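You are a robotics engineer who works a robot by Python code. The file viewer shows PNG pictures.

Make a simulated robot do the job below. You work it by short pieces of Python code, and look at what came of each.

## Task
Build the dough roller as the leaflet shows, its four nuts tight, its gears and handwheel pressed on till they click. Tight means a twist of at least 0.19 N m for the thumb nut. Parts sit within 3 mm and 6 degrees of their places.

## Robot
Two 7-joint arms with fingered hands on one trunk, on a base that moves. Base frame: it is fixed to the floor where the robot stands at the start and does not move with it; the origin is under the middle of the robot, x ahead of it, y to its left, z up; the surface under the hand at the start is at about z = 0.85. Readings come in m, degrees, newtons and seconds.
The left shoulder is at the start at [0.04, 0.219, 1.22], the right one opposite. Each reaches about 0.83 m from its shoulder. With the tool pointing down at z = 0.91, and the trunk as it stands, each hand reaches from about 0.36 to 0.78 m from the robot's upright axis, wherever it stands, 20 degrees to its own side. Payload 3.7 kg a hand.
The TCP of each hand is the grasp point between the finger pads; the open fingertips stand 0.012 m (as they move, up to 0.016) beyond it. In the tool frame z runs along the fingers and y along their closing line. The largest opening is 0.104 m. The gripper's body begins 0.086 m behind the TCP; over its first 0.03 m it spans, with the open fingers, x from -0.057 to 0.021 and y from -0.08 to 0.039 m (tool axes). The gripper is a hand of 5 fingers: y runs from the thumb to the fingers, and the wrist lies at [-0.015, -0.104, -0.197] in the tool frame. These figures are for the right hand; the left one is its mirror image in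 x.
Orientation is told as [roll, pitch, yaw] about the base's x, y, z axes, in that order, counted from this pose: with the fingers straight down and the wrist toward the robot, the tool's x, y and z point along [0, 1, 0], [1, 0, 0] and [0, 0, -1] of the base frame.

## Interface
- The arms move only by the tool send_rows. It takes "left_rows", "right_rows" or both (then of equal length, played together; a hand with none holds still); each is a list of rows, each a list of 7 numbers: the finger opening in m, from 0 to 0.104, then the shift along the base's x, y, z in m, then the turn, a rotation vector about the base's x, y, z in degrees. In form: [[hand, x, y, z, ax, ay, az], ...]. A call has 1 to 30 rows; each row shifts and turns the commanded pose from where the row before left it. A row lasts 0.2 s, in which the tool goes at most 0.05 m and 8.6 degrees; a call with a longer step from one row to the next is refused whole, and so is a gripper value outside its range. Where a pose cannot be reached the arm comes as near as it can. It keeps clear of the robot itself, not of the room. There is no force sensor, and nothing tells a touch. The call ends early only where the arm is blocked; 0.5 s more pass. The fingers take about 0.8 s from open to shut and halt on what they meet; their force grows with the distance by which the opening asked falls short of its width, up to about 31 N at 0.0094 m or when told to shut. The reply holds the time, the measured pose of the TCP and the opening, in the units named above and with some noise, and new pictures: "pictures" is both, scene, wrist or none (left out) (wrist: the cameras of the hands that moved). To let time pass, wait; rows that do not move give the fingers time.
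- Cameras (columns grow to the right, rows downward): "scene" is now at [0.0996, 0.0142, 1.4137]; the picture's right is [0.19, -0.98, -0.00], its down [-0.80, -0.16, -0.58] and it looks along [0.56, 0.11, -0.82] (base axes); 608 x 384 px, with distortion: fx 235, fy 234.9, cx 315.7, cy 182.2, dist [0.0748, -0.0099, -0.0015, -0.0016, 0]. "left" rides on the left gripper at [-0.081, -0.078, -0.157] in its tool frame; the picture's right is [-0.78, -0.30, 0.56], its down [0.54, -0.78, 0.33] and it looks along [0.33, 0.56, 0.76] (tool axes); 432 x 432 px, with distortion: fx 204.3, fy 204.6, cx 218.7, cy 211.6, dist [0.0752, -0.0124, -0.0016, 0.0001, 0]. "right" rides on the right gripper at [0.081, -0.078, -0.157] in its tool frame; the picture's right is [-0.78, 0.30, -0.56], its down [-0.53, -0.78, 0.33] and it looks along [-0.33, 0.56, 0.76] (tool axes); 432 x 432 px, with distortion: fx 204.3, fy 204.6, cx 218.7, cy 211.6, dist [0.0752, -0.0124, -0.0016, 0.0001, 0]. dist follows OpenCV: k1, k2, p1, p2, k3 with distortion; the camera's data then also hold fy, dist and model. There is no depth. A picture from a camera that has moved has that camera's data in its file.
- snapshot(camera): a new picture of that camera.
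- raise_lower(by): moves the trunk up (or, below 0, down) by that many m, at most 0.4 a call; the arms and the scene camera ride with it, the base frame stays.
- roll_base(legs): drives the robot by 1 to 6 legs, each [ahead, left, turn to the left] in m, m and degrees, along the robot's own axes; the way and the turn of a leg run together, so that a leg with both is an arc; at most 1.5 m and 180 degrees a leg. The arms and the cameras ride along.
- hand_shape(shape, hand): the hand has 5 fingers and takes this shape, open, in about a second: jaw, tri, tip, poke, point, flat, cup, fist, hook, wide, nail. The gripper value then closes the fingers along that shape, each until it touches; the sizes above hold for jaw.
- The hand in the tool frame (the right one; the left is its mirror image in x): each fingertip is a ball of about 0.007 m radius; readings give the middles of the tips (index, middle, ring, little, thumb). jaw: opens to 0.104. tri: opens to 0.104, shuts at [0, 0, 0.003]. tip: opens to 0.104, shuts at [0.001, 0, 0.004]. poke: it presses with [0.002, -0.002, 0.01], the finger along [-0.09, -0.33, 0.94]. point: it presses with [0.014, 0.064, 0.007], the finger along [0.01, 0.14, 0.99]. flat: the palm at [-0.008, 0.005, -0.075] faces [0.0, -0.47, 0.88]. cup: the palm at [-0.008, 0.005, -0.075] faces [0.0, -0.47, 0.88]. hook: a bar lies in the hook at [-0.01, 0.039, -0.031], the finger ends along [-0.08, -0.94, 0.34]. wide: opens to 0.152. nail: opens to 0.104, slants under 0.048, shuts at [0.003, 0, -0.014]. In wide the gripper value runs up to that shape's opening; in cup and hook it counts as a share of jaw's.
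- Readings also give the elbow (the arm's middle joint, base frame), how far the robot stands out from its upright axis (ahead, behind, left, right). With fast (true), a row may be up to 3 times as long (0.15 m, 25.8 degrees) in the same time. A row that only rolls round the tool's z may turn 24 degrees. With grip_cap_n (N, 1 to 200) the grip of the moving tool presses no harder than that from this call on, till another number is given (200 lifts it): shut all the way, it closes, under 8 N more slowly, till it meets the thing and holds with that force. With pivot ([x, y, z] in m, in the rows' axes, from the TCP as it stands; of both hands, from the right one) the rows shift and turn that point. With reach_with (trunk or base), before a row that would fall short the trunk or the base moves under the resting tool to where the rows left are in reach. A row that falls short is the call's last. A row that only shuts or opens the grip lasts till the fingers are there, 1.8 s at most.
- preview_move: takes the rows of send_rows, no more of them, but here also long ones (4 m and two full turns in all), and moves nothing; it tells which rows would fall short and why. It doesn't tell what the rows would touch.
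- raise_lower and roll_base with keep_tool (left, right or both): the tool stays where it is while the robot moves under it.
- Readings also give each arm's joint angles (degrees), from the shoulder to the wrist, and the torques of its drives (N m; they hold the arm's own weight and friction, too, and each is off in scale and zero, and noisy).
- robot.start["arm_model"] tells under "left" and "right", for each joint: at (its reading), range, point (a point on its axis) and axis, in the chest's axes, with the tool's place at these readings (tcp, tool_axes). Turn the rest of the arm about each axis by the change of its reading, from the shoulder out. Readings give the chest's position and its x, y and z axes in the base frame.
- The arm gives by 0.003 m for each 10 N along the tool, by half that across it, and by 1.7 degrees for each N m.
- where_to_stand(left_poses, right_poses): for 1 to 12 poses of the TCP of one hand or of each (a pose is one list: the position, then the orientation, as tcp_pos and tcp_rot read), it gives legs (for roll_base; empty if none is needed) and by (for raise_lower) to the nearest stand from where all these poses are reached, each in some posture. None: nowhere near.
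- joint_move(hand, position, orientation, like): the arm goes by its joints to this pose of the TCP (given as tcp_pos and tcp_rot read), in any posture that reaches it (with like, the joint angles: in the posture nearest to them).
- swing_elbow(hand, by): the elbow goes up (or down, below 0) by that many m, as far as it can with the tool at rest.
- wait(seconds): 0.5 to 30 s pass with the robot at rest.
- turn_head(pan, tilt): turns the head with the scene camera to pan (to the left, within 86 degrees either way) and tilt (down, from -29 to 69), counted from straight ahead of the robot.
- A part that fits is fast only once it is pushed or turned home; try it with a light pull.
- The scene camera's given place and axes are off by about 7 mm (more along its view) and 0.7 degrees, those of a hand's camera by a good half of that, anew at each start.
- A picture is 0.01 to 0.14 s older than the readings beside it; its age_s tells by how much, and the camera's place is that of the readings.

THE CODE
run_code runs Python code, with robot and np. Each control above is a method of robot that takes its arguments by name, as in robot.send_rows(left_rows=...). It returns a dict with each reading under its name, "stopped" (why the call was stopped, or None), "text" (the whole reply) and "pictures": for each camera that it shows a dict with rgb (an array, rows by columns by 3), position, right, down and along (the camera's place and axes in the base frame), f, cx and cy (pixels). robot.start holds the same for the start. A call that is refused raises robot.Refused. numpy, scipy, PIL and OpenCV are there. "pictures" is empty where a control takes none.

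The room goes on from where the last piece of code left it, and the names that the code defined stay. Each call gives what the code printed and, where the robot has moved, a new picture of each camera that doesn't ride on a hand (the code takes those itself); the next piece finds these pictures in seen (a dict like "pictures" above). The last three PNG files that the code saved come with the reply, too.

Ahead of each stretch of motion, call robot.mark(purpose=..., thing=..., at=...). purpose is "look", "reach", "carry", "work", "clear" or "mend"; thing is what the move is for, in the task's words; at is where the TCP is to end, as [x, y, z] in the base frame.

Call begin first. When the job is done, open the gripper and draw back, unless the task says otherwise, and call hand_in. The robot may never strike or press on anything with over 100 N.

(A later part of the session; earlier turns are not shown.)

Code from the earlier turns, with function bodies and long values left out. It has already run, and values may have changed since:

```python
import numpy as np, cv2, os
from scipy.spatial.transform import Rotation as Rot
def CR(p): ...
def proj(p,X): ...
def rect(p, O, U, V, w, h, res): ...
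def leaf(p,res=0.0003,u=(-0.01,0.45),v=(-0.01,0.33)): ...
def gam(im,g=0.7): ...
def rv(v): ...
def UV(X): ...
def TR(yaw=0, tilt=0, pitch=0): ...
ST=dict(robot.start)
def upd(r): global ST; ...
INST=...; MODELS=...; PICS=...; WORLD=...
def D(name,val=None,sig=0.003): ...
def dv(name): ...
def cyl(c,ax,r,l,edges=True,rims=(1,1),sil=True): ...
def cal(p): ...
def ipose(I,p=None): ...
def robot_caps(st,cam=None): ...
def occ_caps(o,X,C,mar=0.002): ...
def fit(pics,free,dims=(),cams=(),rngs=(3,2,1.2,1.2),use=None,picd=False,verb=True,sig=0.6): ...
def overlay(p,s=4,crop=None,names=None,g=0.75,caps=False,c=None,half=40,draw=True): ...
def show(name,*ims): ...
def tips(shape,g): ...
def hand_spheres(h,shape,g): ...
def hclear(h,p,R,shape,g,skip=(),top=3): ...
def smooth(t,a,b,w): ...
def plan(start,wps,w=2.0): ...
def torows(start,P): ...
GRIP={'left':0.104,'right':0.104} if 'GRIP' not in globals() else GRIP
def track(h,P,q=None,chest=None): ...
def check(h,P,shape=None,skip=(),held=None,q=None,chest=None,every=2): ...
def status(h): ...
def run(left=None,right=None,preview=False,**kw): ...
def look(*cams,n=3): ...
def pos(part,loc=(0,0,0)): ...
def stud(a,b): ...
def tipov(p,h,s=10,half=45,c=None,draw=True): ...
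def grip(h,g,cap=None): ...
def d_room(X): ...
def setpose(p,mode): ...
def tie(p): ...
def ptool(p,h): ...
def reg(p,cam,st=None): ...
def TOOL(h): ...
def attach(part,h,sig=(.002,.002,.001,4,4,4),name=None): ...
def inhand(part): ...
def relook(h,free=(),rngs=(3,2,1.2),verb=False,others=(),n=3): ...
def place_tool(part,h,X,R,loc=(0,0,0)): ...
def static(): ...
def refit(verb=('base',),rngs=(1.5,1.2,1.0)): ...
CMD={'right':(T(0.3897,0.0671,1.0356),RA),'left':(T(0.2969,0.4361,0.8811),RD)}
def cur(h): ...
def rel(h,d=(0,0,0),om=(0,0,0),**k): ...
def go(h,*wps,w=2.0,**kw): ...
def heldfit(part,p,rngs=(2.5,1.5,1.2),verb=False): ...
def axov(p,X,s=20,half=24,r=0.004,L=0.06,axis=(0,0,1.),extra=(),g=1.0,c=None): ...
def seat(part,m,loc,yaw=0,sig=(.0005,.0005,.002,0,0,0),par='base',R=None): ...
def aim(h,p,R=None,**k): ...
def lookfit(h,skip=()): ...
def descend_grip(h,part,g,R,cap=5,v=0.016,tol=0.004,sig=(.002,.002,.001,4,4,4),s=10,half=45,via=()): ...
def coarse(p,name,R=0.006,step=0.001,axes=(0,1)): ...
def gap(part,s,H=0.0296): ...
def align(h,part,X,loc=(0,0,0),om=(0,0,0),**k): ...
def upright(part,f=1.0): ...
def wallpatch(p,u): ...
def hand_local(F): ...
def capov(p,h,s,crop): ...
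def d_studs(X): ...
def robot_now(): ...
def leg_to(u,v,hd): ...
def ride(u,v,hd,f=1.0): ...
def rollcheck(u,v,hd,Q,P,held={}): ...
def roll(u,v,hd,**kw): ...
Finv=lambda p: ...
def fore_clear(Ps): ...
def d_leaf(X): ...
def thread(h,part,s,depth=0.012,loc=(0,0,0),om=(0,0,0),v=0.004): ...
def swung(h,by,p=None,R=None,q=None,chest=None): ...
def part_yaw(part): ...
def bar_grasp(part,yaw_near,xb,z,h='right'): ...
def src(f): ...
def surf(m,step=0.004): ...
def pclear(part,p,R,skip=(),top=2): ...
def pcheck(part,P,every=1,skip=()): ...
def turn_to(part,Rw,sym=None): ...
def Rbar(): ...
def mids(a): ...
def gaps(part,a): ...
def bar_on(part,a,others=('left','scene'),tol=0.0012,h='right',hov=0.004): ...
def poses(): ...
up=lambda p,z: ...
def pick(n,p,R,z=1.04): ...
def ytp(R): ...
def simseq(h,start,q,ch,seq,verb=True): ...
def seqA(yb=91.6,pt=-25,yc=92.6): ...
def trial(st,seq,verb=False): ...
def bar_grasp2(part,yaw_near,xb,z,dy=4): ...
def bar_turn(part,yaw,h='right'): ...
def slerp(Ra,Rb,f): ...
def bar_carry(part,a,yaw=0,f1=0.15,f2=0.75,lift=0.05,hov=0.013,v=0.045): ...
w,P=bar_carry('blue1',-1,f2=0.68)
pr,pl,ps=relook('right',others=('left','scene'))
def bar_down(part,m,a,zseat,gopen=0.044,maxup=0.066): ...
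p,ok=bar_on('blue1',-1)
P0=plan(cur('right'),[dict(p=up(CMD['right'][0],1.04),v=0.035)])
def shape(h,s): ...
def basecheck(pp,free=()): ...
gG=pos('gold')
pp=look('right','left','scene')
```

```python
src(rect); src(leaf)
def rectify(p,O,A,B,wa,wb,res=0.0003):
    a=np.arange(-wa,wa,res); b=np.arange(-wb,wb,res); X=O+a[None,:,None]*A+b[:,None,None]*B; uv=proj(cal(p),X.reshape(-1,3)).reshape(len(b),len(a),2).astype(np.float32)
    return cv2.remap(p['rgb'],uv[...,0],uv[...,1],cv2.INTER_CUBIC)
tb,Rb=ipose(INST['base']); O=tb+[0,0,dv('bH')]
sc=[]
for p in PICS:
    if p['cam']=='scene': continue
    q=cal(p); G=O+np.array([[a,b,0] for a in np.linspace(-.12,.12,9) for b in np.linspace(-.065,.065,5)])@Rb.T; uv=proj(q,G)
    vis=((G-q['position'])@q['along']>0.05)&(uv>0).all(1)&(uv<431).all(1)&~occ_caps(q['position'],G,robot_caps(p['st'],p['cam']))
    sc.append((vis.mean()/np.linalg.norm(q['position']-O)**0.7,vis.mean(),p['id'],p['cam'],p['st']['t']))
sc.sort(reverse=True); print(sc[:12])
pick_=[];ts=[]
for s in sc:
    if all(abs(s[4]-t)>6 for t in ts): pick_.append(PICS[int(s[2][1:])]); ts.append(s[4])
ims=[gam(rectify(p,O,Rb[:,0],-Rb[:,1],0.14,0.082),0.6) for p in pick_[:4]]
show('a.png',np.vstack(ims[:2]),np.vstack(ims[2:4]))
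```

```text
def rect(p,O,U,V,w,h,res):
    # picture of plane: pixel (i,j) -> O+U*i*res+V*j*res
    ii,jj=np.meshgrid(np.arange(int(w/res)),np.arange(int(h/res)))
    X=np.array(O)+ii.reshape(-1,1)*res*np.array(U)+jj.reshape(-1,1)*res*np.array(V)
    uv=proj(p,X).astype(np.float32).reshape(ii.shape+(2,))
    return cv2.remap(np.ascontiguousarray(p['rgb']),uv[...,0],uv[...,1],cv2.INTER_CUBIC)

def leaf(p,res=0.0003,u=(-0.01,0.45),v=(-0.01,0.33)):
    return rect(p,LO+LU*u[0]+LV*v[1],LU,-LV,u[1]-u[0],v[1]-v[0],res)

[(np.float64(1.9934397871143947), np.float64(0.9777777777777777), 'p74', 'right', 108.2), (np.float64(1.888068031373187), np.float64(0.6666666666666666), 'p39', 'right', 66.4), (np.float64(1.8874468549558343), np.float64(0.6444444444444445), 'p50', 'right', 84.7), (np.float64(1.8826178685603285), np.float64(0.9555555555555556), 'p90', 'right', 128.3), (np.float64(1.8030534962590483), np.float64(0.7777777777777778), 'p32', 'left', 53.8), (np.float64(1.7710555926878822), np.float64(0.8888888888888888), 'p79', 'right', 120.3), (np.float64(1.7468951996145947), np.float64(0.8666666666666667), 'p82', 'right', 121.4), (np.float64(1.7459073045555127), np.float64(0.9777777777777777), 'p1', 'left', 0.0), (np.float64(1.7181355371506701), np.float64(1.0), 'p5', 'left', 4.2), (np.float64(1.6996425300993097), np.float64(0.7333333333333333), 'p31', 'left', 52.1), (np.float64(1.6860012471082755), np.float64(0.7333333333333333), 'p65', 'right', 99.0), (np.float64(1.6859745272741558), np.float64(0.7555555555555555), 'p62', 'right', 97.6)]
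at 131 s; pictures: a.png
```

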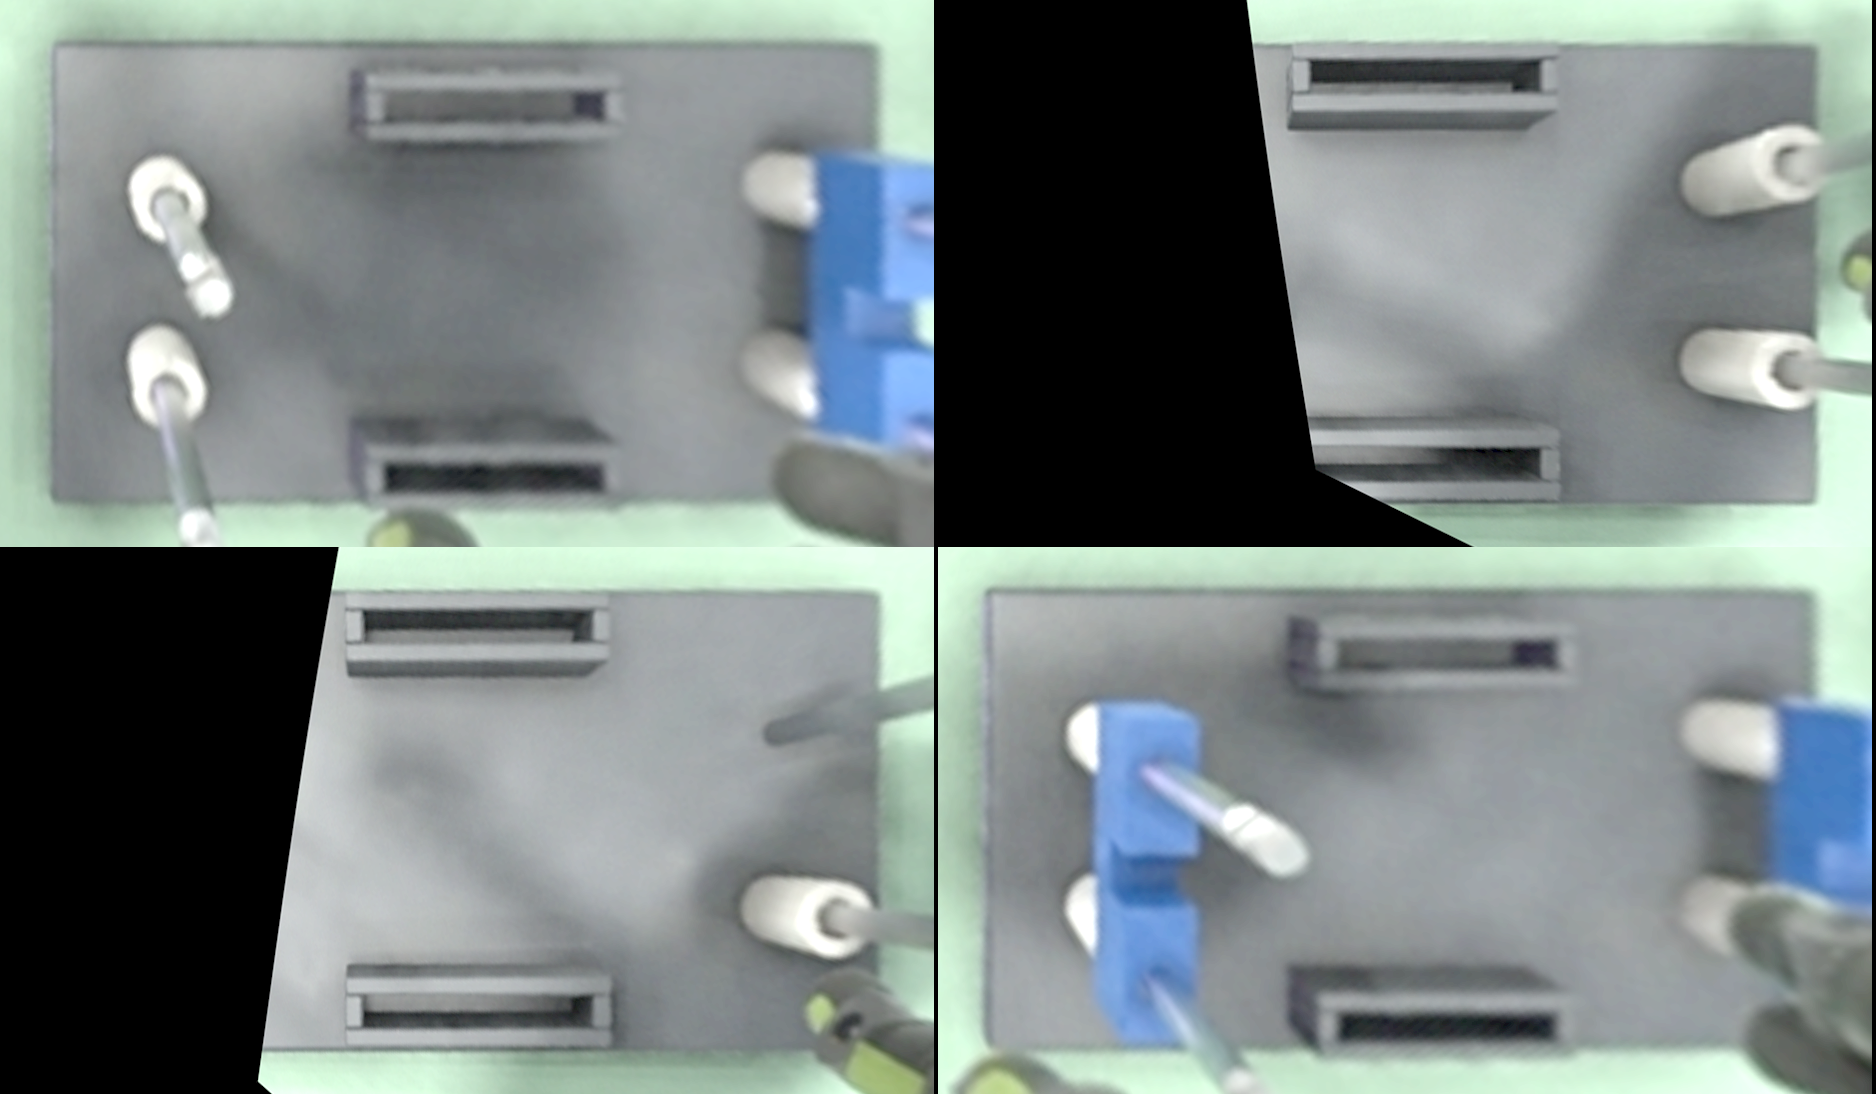

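```python
def roller_grasp(part,dz=0.001,dx=0.0):
    y=part_yaw(part)+90; R=TR(y); return pos(part,(dx,0,0))+[0,0,dz],R,y
g2,R2,y2=roller_grasp('gold',dx=0.002); print(UV(g2)*1e3,y2,hclear('right',g2,R2,'tri',0.064,top=5))
p0=CMD['right'][0]
P=plan(cur('right'),[dict(p=up(0.25*p0+0.75*g2,1.02),R=R2,g=0.064,v=0.045),dict(p=g2+[0,0,0.055],v=0.04)],w=2.5)
check('right',P); run(right=P,preview=True)
```

```text
[ 575.7276 -317.7423  877.8297] -0.3643005599517295 [(10.1, 'table', 'mid2'), (11.2, 'gold', 'ring1'), (23.1, 'silver', 'thb2'), (33.8, 'tray2', 'mid1'), (90.0, 'gearS', 'mid2')]
0 [ 395.   96. 1039.] g103 E [ 293. -215. 1195.] q [ 84.  48. -78. 120.  54. -97.  84.] arm [272. 237. 433. 277. 198.] [(58.5, 'base', 'thb2'), (111.6, 'blue1', 'thb2')] 
2 [ 422.   34. 1036.] g95 E [ 263. -271. 1197.] q [ 82.  59. -77. 121.  54. -90.  77.] arm [323. 181. 422. 278. 196.] [(45.9, 'base', 'thb2'), (102.0, 'blue1', 'thb2')] 
4 [ 458.  -47. 1030.] g85 E [ 218. -323. 1201.] q [ 80.  72. -76. 117.  56. -80.  65.] arm [388. 129. 388. 282. 213.] [(107.5, 'base', 'ix2'), (132.7, 'blue2', 'ix2')] 
6 [ 493. -128. 1025.] g75 E [ 183. -352. 1207.] q [ 79.  80. -76. 108.  61. -69.  53.] arm [453. 100. 353. 290. 254.] [(144.7, 'nutA', 'mid2'), (146.1, 'gearG', 'ix2')] 
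8 [ 527. -206. 1014.] g66 E [ 166. -363. 1209.] q [ 77.  84. -77.  95.  67. -60.  39.] arm [469.  89. 320. 293. 306.] [(109.1, 'gold', 'mid2'), (114.1, 'silver', 'thb2')] 
10 [ 554. -268.  974.] g64 E [ 169. -361. 1203.] q [ 73.  83. -80.  81.  73. -50.  27.] arm [469.  91. 294. 269. 341.] [(68.3, 'gold', 'mid2'), (74.1, 'silver', 'thb2')] 
12 [ 573. -312.  938.] g64 E [ 182. -352. 1193.] q [ 70.  80. -81.  68.  83. -42.  14.] arm [469. 100. 274. 233. 365.] [(41.0, 'gold', 'mid2'), (49.2, 'tray2', 'mid2')] 
13 [ 576. -318.  933.] g64 E [ 185. -350. 1191.] q [ 69.  79. -81.  65.  84. -41.  12.] arm [469. 102. 272. 228. 368.] [(38.6, 'gold', 'mid2'), (45.3, 'tray2', 'mid2')] 
14 rows: every row is in reach
at 133 s; pictures: scene
```

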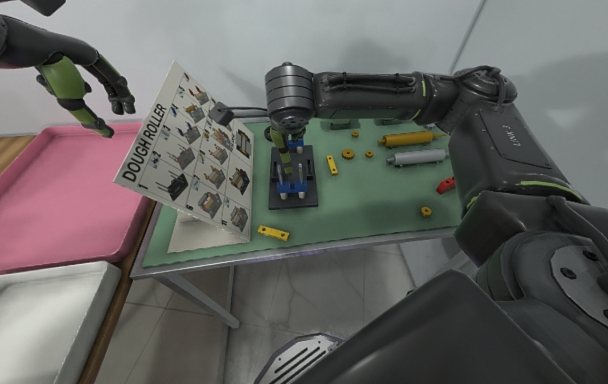

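```python
robot.mark(purpose='reach',thing='gold roller',at=[float(x) for x in g2])
run(right=P)
ps=relook('right',['gold','silver'],verb=True,others=('scene',))
print(INST['gold']['sig'],INST['silver']['sig'])
show('r.png',overlay(ps[0],4,(60,160,300,432)),overlay(ps[1],8,(370,105,480,180)))
```

```text
right uvz [ 576.4 -318.5  934.5] rpy [ 0.1  0.  -0.4] gap 0.0634 E [ 181. -347. 1193.] q [69.2, 79.6, -81.2, 66.1, 84.0, -41.1, 12.1] t 137.1
   off [ 0.7 -0.7  1.7] [ 0.1  0.  -0. ]
gold uvz [ 575.4 -315.8  878.1] rpy [ -0.   0. -90.] sd [0.31 0.13 0.57] [0.  0.  0.1] n 207 mad 0.21
silver uvz [ 485.7 -315.5  875.8] rpy [  0.    0.  -90.4] sd [0.19 0.17 0.29] [0.  0.  0.1] n 221 mad 0.44
[0.01   0.01   0.003  0.     0.     0.0873] [0.01   0.01   0.003  0.     0.     0.0873]
at 137 s; pictures: scene, r.png
```

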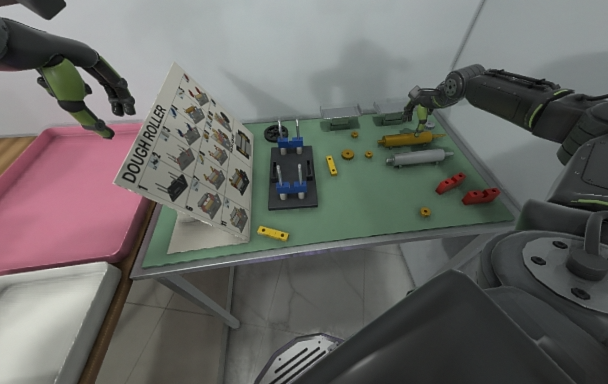

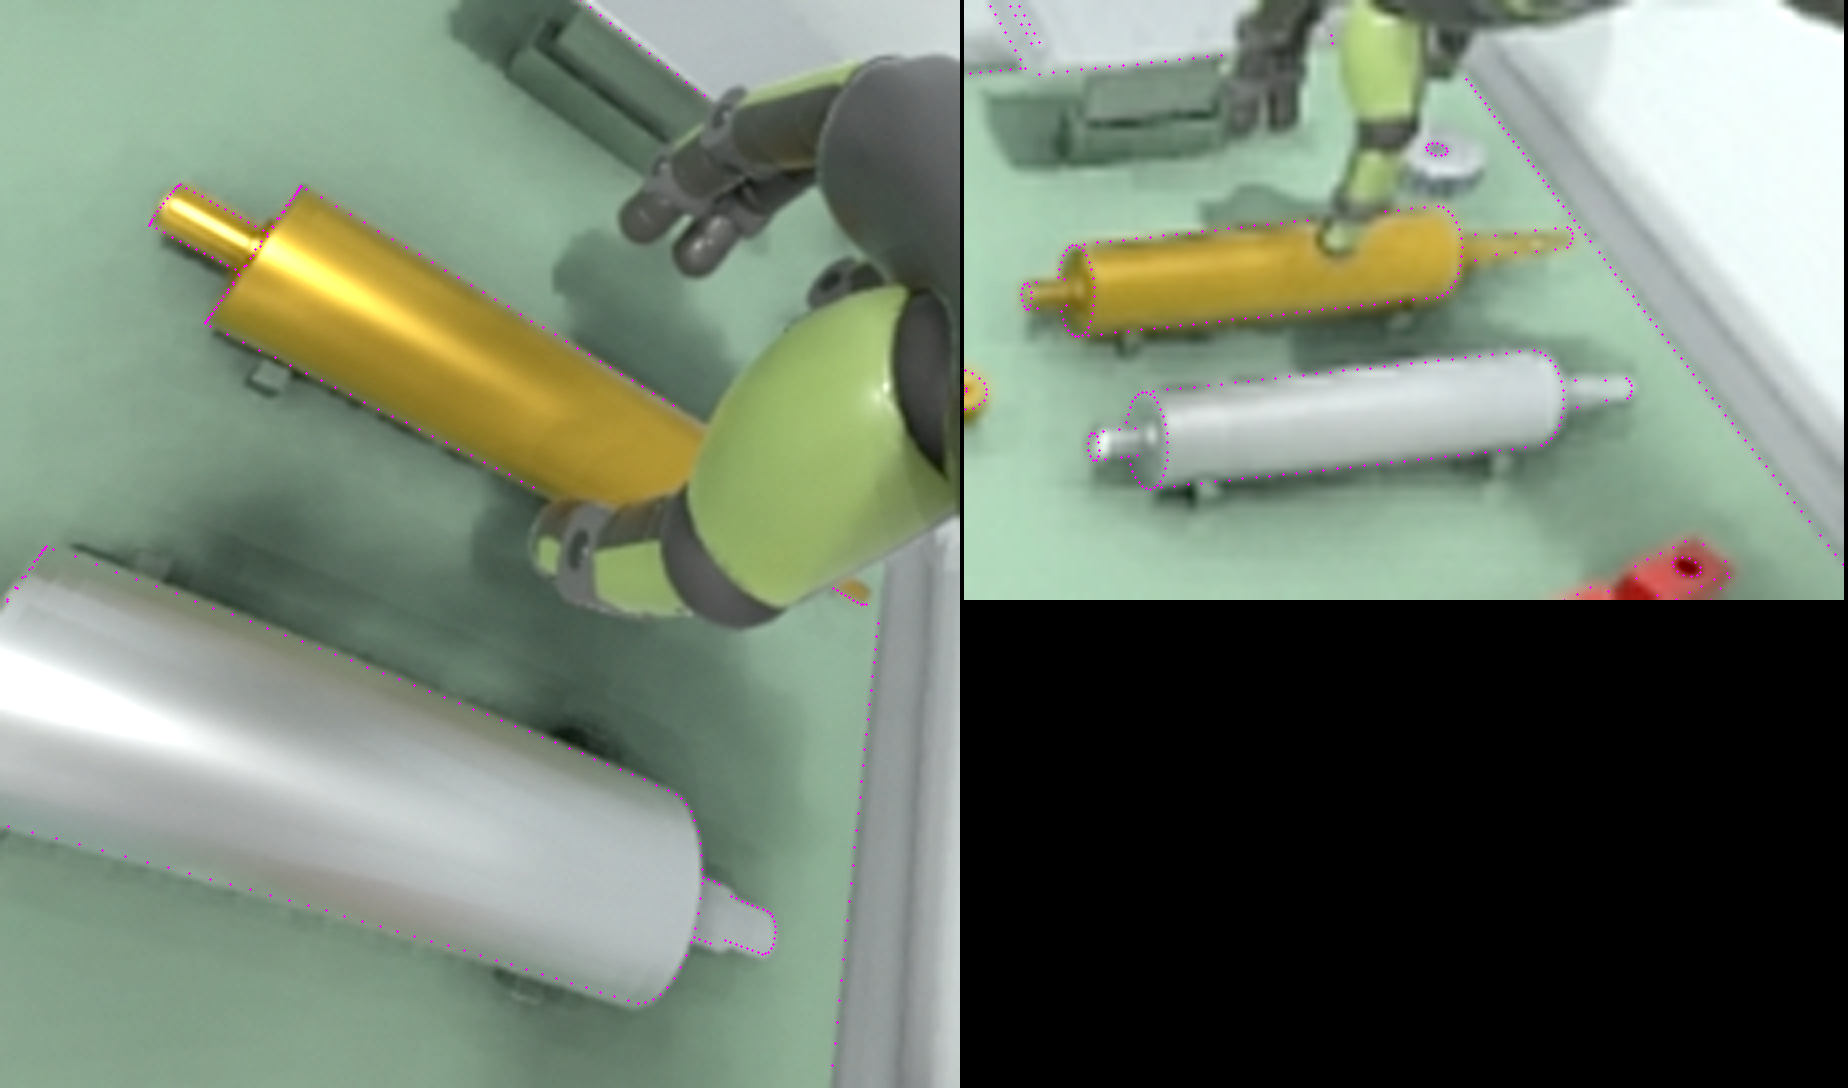

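```python
g2,R2,y2=roller_grasp('gold',dx=0.002); g2[2]=0.8770
q=descend_grip('right','gold',g2,R2,cap=15,s=5,half=90,sig=(.001,.002,.002,0,3,4)); print(ST['right_joint torques'])
```

```text
right uvz [ 575.9 -318.2  878. ] rpy [0.2 0.2 0.1] gap 0.0634 E [ 193. -339. 1177.] q [62.3, 76.0, -82.3, 61.2, 87.6, -33.2, 9.6] t 138.8
   off [ 1.  -0.6  0.6] [0.2 0.2 0.1]
goal in tool [ 0.5 -0.6 -0.4]
right uvz [ 576.  -318.3  877.6] rpy [0.2 0.3 0.1] gap 0.0323 E [ 193. -339. 1177.] q [62.3, 76.0, -82.4, 61.2, 87.6, -33.2, 9.7] t 141.0
   tips [[0.0088, 0.0216, 0.0033], [-0.0096, 0.0227, 0.0047], [-0.0254, -0.0065, -0.0618], [-0.0358, -0.0067, -0.0674], [0.0005, -0.0269, 0.003]]
gold in tool [ 2.36 -0.49 -2.1 ] z axis [ 0.001 -0.004 -1.   ] x axis [-1.    -0.001 -0.001]
gold in tool [ 2.22 -2.17 -2.25] z axis [-0.019 -0.003 -1.   ] x axis [-1.     0.003  0.019]
[9.09, 7.15, 5.71, 0.06, -0.09, 0.67, 0.19]
at 141 s; pictures: scene, r.png
```

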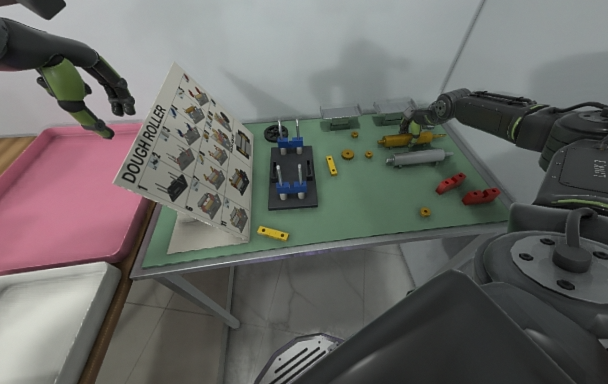

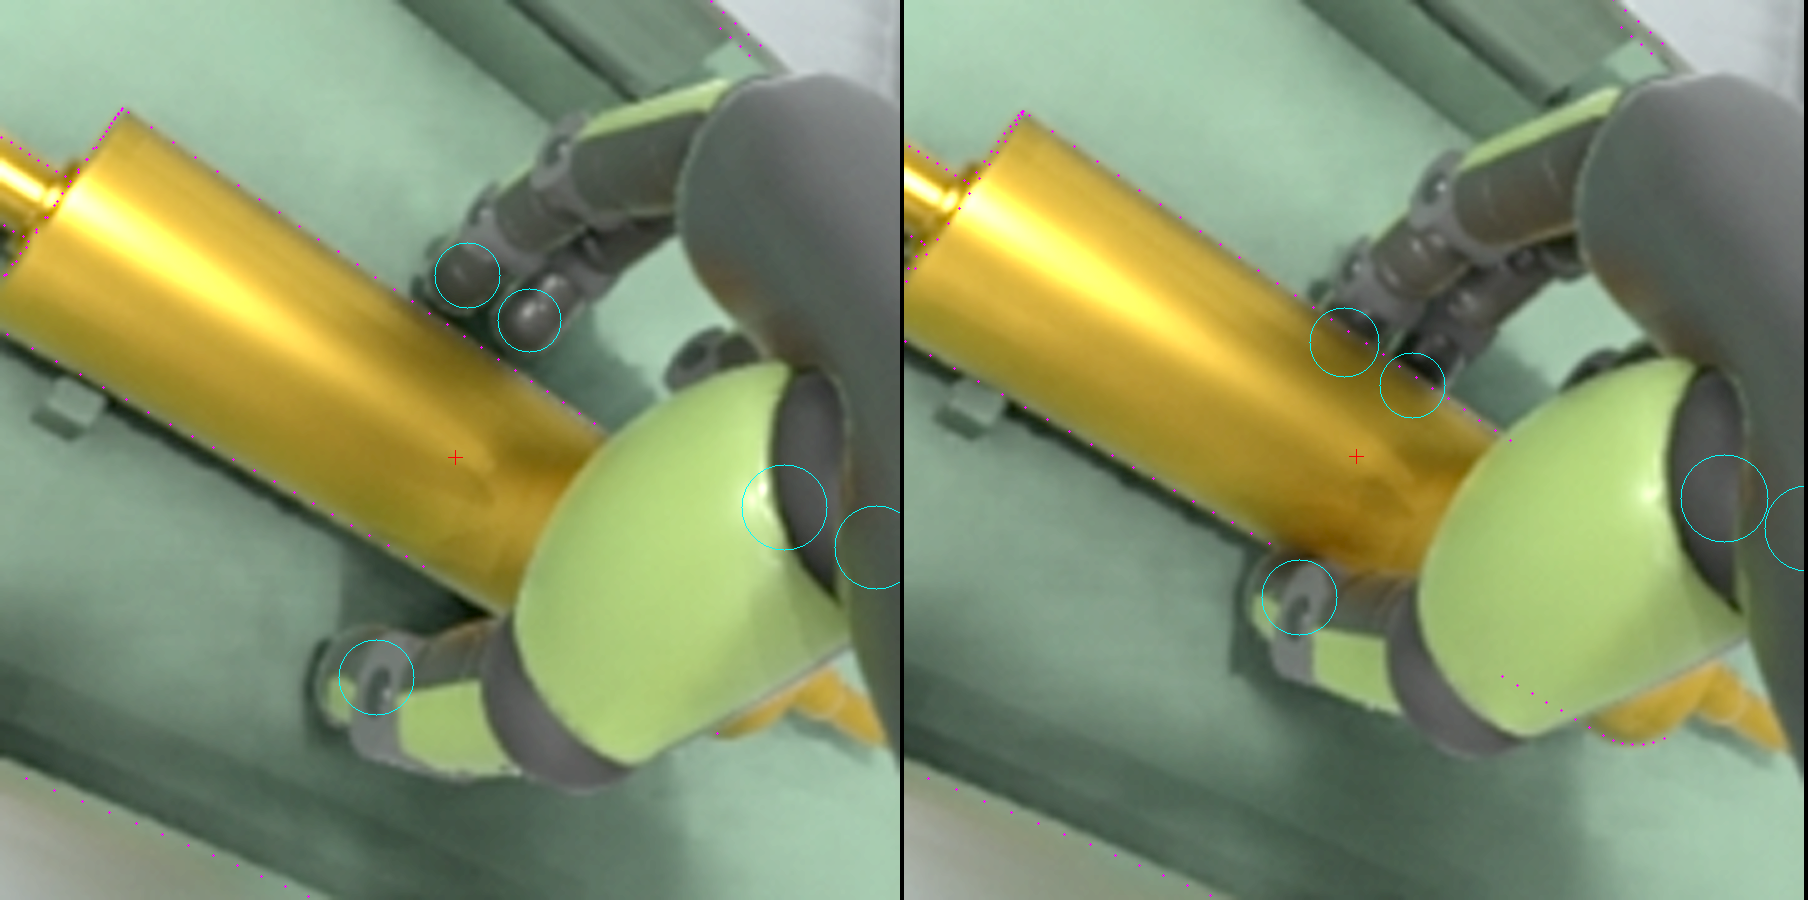

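```python
def base_pt(x,y,z): return pos('base',(x,y,z))
Rb=ipose(INST['base'])[1]
def roller_R(part,pitch):
    """tool turn that lays the held roller along the base, long end to the robot"""
    R=TR(part_yaw('base')-90,0,pitch); x=R@INST[WORLD[part]]['R'][:,0]; return rv(np.degrees(np.cross(x,-Rb[:,0])))@R
def ends(part,zax):
    o=[(Rb.T@(pos(part,(s*0.092,0,0))-base_pt(-s*0.092,0,zax))*1e3).round(1) for s in (1,-1)]; print('near end',o[0],'far end',o[1])
ZG=0.0648
Rw=roller_R('gold',-30); print(ytp(Rw))
def hp(part,X,R,h='right',loc=(0,0,0)): return place_tool(part,h,X,R,loc)+CMD[h][0]-TOOL(h)[0]
p0,R0=CMD['right']; hi=hp('gold',base_pt(0,0,0.185),Rw); lo=hp('gold',base_pt(0,0,0.090),Rw)
P1=plan(cur('right'),[dict(p=p0+[0,0,0.02],v=0.012),dict(p=p0+[0,0,0.075],v=0.03),dict(p=up(0.3*p0+0.7*hi,hi[2]+0.005),R=slerp(R0,Rw,0.85),v=0.04,a=7.5),dict(p=hi,R=Rw,v=0.035,a=7),dict(p=lo,v=0.025)],w=2.5)
check('right',P1,held=0.036); pcheck('gold',P1); run(right=P1,preview=True)
```

```text
[-93.9164  -1.1731 -29.9981]
0 [ 575. -318.  880.] g0 E [ 194. -344. 1176.] q [ 63.  76. -83.  62.  86. -33.  11.] arm [471. 108. 273. 175. 354.] [(11.9, 'table', 'mid2'), (36.1, 'silver', 'thb2')] 
2 [ 575. -318.  903.] g0 E [ 190. -348. 1184.] q [ 65.  78. -82.  64.  85. -37.  12.] arm [471. 104. 273. 199. 360.] [(35.5, 'table', 'mid2'), (40.5, 'tray2', 'mid1')] 
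4 [ 573. -308.  948.] g0 E [ 183. -355. 1196.] q [ 70.  80. -80.  69.  80. -45.  19.] arm [471.  97. 273. 245. 363.] [(63.8, 'tray2', 'ix2'), (66.5, 'silver', 'thb2')] 
6 [ 562. -264.  970.] g0 E [ 189. -350. 1200.] q [ 74.  79. -79.  78.  69. -57.  43.] arm [471. 102. 274. 271. 327.] [(80.0, 'tray2', 'ix2'), (80.2, 'silver', 'thb2')] 
8 [ 550. -213.  986.] g0 E [ 207. -337. 1200.] q [ 78.  75. -78.  83.  64. -71.  64.] arm [471. 115. 273. 281. 290.] [(94.7, 'tray2', 'ix1'), (99.0, 'silver', 'thb2')] 
10 [ 539. -163. 1003.] g0 E [ 230. -315. 1200.] q [ 80.  69. -77.  86.  64. -84.  82.] arm [457. 137. 269. 281. 263.] [(114.3, 'nutA', 'mid2'), (116.2, 'tray1', 'ix2')] 
12 [ 527. -112. 1019.] g0 E [ 253. -288. 1202.] q [ 83.  63. -76.  85.  67. -95. 100.] arm [424. 164. 265. 283. 247.] [(130.5, 'nutA', 'mid2'), (131.8, 'gearG', 'mid2')] 
14 [ 515.  -62. 1036.] g0 E [ 275. -257. 1204.] q [  84.   56.  -74.   84.   72. -104.  117.] arm [393. 195. 262. 285. 241.] [(114.0, 'base', 'thb2'), (146.3, 'blue2', 'thb2')] 
16 [ 501.   -4. 1044.] g0 E [ 293. -221. 1203.] q [  85.   49.  -72.   82.   76. -109.  134.] arm [354. 231. 263. 284. 232.] [(89.0, 'base', 'thb2'), (125.0, 'blue2', 'ix2')] 
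18 [ 486.   61. 1040.] g0 E [ 308. -179. 1198.] q [  84.   41.  -71.   80.   78. -110.  148.] arm [301. 273. 271. 279. 211.] [(72.9, 'base', 'ix2'), (111.8, 'blue2', 'ix2')] 
20 [ 479.   90. 1012.] g0 E [ 311. -161. 1183.] q [  81.   37.  -72.   79.   78. -108.  154.] arm [264. 291. 275. 264. 181.] [(56.9, 'base', 'lit1'), (91.0, 'blue1', 'mid2')] 
22 [479.  90. 964.] g0 E [ 308. -162. 1162.] q [  77.   37.  -74.   78.   76. -103.  154.] arm [240. 290. 275. 243. 142.] [(30.8, 'base', 'lit1'), (66.9, 'blue1', 'mid2')] 
24 [479.  90. 945.] g0 E [ 306. -162. 1154.] q [  75.   37.  -74.   78.   75. -100.  153.] arm [230. 290. 275. 235. 125.] [(30.3, 'base', 'lit1'), (59.0, 'blue1', 'lit1')] 
part: [(0, 4.4, 'table'), (1, 11.5, 'table'), (2, 28.0, 'table'), (3, 51.2, 'table'), (4, 70.0, 'wallR'), (5, 71.0, 'silver'), (6, 67.6, 'silver'), (7, 67.0, 'silver'), (8, 69.2, 'silver'), (9, 74.2, 'silver'), (10, 83.5, 'silver'), (11, 102.3, 'silver'), (12, 109.1, 'base'), (13, 94.8, 'base'), (14, 82.3, 'base'), (15, 68.0, 'base'), (16, 49.9, 'base'), (17, 32.0, 'base'), (18, 24.2, 'base'), (19, 19.7, 'base'), (20, 11.2, 'base'), (21, 8.7, 'base'), (22, 8.7, 'base'), (23, 6.3, 'blue1'), (24, 2.8, 'blue1')]
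25 rows: every row is in reach
at 141 s; pictures: scene
```

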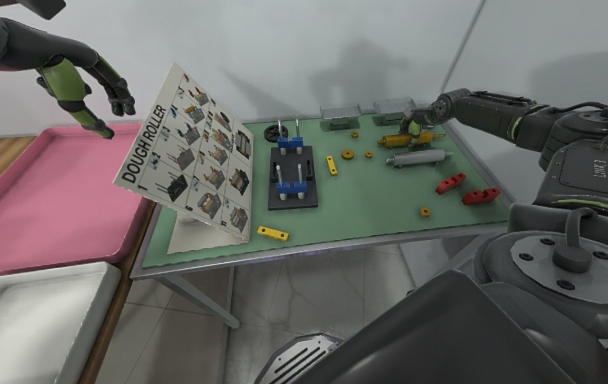

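```python
robot.mark(purpose='carry',thing='gold roller',at=[float(x) for x in hp('gold',base_pt(0,0,ZG),Rw)])
go('right',dict(p=p0+[0,0,0.035],v=0.012),w=1.5)
I=INST[WORLD['gold']]; I['sig']=np.r_[.001,.002,.002,0,np.radians(3),np.radians(4)]
pr,ps=relook('right',others=('scene',)); heldfit('gold',[pr,ps],(3,2,1.2),verb=True); print(ST['right_joint torques'],ST['right_fingertips'])
show('r.png',overlay(pr,4,(40,120,330,400)),overlay(ps,8,(370,95,470,180)))
```

```text
right uvz [ 576.5 -319.1  911.7] rpy [0.1 0.2 0.1] gap 0.032 E [ 183. -348. 1187.] q [65.6, 78.4, -80.3, 64.5, 85.1, -38.4, 10.9] t 142.4
   off [ 1.5 -1.5 -0.7] [0.1 0.2 0.1]
gold_h36 uvz [ 575.2 -316.   912. ] rpy [ -0.1   0.4 -89.9] sd [0.08 0.19 0.37] [0.  0.3 0.1] n 204 mad 0.27
gold in tool [ 2.41 -1.98 -0.89] z axis [-0.006 -0.004 -1.   ] x axis [-1.    -0.002  0.006]
[9.98, 7.04, 7.19, 0.63, 0.06, 1.17, 0.14] [[0.0088, 0.0216, 0.0033], [-0.0096, 0.0227, 0.0047], [-0.0257, -0.0048, -0.065], [-0.0365, -0.0057, -0.0702], [0.0005, -0.0269, 0.003]]
at 142 s; pictures: scene, r.png
```

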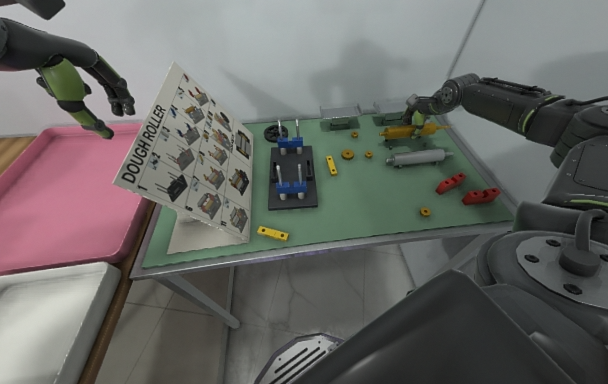

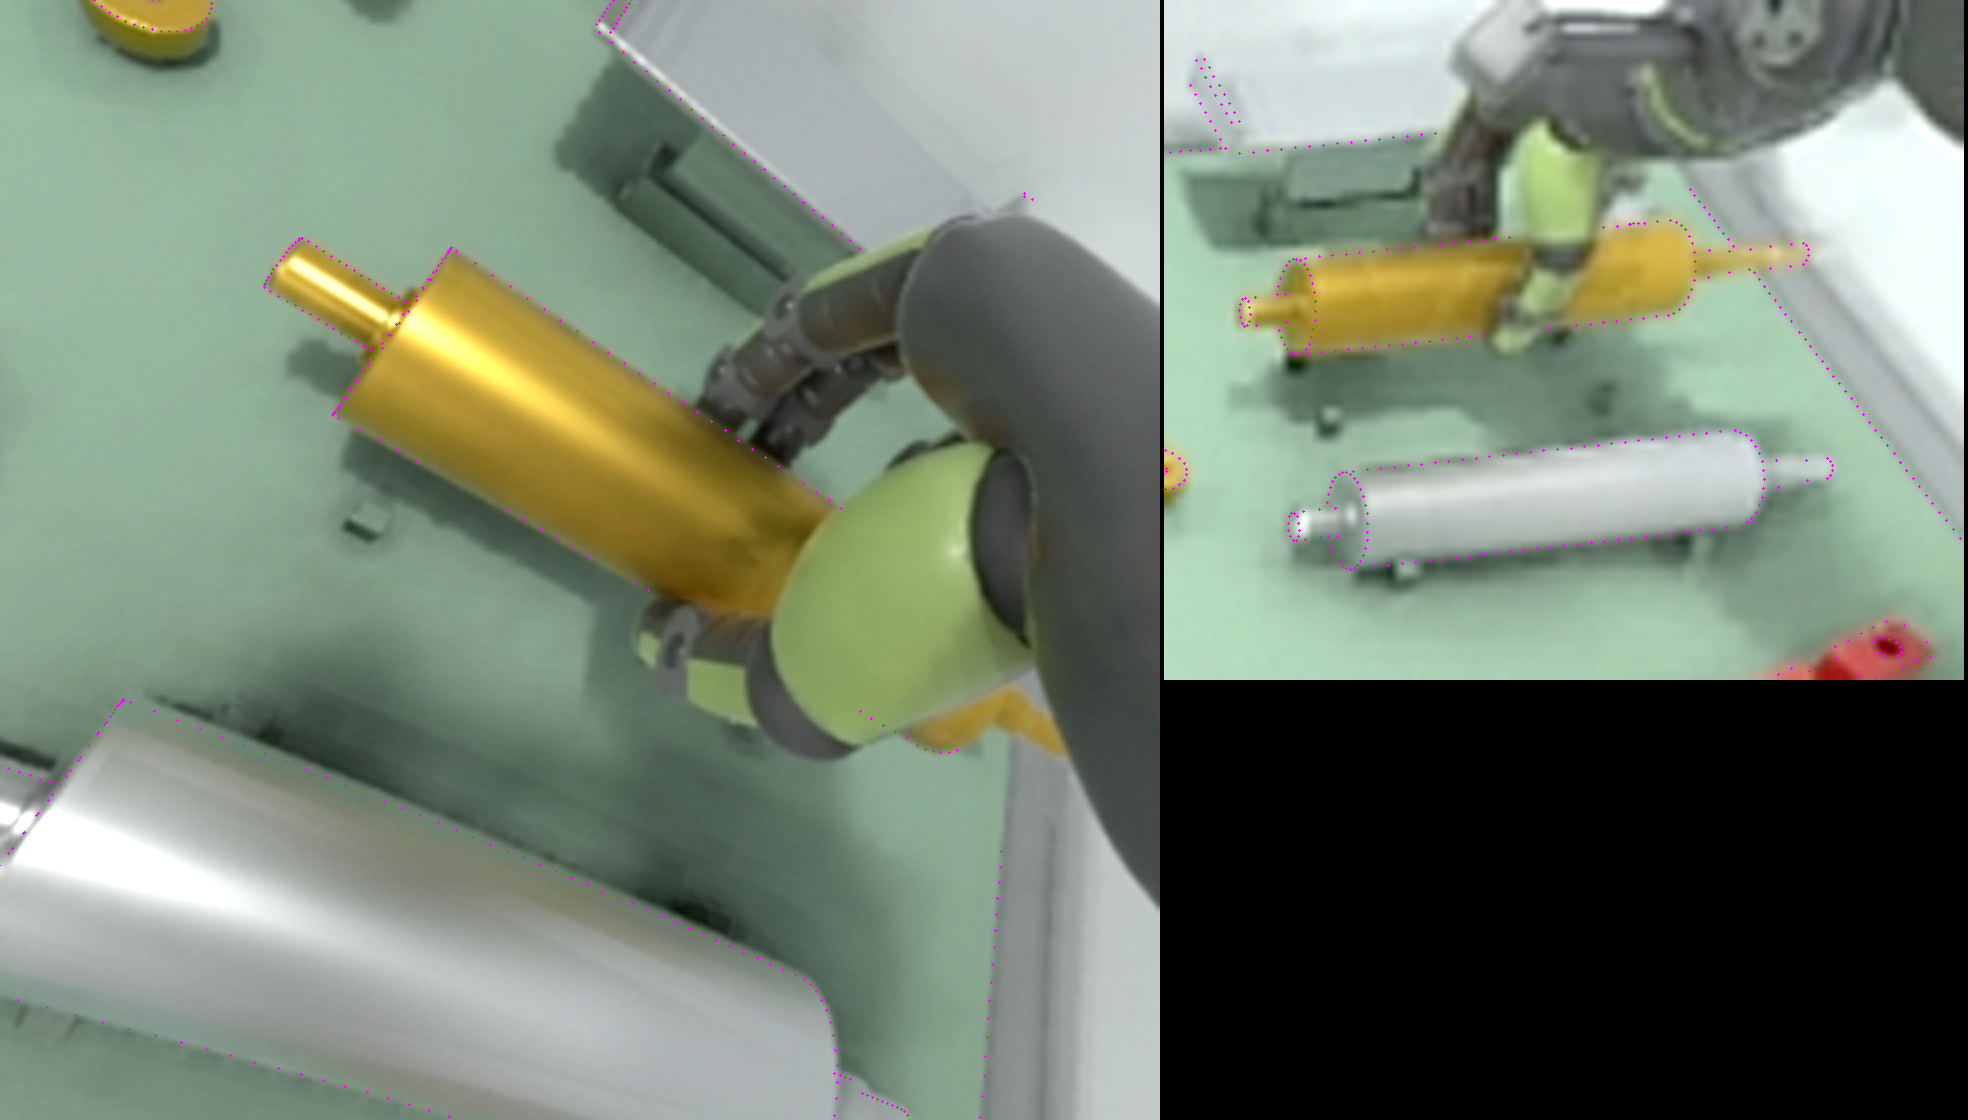

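```python
prs=look('right',n=6); fit([prs],[],use=[x for x in WORLD.values() if not INST[x].get('hand')],picd=True,rngs=(2,1.2),verb=False); heldfit('gold',prs)
def axial(p,part,x0,x1,w=0.026,res=0.00008):
    t,R=ipose(INST[WORLD[part]],p); c=t+R[:,0]*(x0+x1)/2; n=np.cross(R[:,0],c-cal(p)['position']); n/=np.linalg.norm(n)
    im=gam(rectify(p,c,R[:,0],n,(x1-x0)/2,w,res),0.7).copy()
    for x in np.arange(np.ceil(x0/0.005)*0.005,x1,0.005):
        i=int((x-x0)/res); cv2.line(im,(i,0),(i,25),(255,0,0),1); cv2.putText(im,'%d'%round(x*1e3),(i-18,42),0,0.5,(255,0,0),1)
    for y in np.arange(-0.025,0.026,0.005):
        j=int((y+w)/res); cv2.line(im,(0,j),(25,j),(255,0,0),1); cv2.putText(im,'%d'%round(y*1e3),(28,j+5),0,0.5,(255,0,0),1)
    return im
pg=[p for p in PICS if p['cam']=='right' and abs(p['st']['t']-137.1)<0.2][0]
WORLD['gold_old']='gold'
show('a.png',axial(prs,'gold',-0.11,-0.065),axial(pg,'gold_old',-0.11,-0.065),axial(pg,'silver',0.07,0.125)); del WORLD['gold_old']
```

```text
gold in tool [ 2.35 -2.28 -1.41] z axis [-0.015 -0.004 -1.   ] x axis [-1.     0.002  0.015]
at 142 s; pictures: a.png
```

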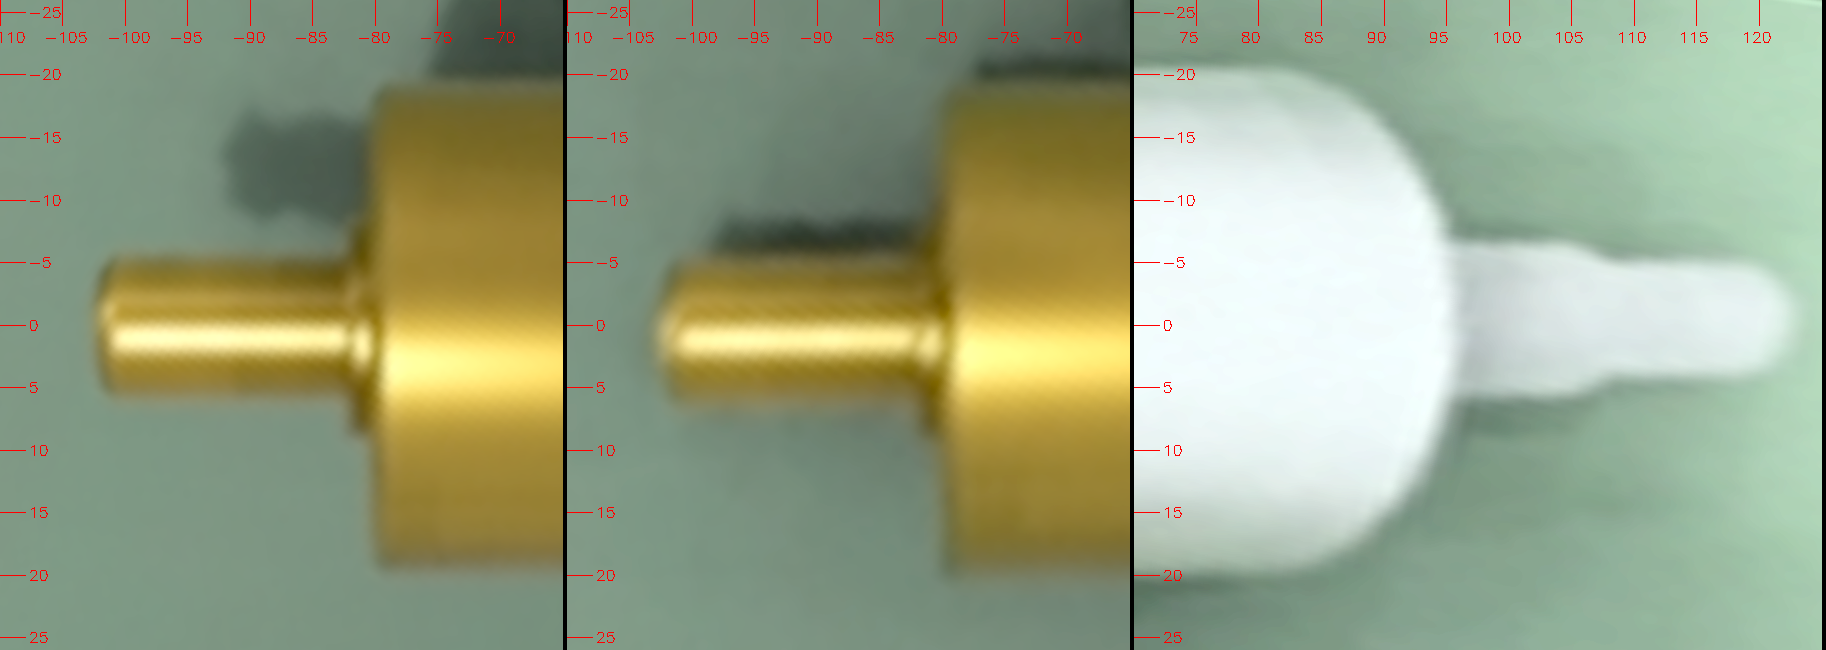

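```python
cR=D('colR',0.0087,0.001); cL=D('colL',0.002,0.0005); hL=D('rL')/2
for m in ('gold','silver'):
    MODELS[m]+= [cyl((-hL-cL,0,0),0,cR,cL,rims=(1,0),sil=False),cyl((hL,0,0),0,cR,cL,rims=(0,1),sil=False)]
Rw=roller_R('gold',-30); p0,R0=CMD['right']; hi=hp('gold',base_pt(0,0,0.180),Rw)
P1=plan(cur('right'),[dict(p=p0+[0,0,0.04],v=0.025),dict(p=up(0.3*p0+0.7*hi,hi[2]+0.008),R=slerp(R0,Rw,0.85),v=0.04,a=7.5),dict(p=hi,R=Rw,v=0.035,a=7)],w=2.5)
pcheck('gold',P1)
run(right=P1)
pp=relook('right',others=('left','scene')); heldfit('gold',pp,(3,2,1.2),verb=True); ends('gold',ZG)
show('r.png',overlay(pp[0],4,(20,100,300,400)),overlay(pp[1],4,(232,40,432,340)))
```

```text
part: [(0, 41.4, 'table'), (1, 55.4, 'table'), (2, 69.8, 'wallR'), (3, 70.3, 'silver'), (4, 66.7, 'silver'), (5, 65.9, 'silver'), (6, 68.1, 'silver'), (7, 72.9, 'silver'), (8, 82.5, 'silver'), (9, 101.8, 'silver'), (10, 107.6, 'base'), (11, 93.1, 'base'), (12, 80.2, 'base'), (13, 65.1, 'base'), (14, 46.0, 'base'), (15, 27.3, 'base'), (16, 21.0, 'base'), (17, 23.6, 'base'), (18, 25.5, 'base')]
right uvz [ 479.9   90.4 1037.3] rpy [ -1.1  29.8 -93.9] gap 0.0321 E [ 312. -162. 1216.] q [88.5, 38.1, -79.3, 78.9, 84.6, -106.1, 154.8] t 146.8
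   off [2.  0.9 1.6] [-0.2  0.1  0. ]
gold_h36 uvz [ 483.2   91.9 1037.7] rpy [-29.7  -1.2 176.7] sd [0.06 0.15 0.21] [0.  0.2 0.1] n 288 mad 0.34
gold in tool [ 2.98 -1.26 -0.33] z axis [ 0.002 -0.004 -1.   ] x axis [-1.    -0.001 -0.002]
near end [  0.6   1.5 118.1] far end [  0.6   2.7 114.3]
at 147 s; pictures: scene, r.png
```

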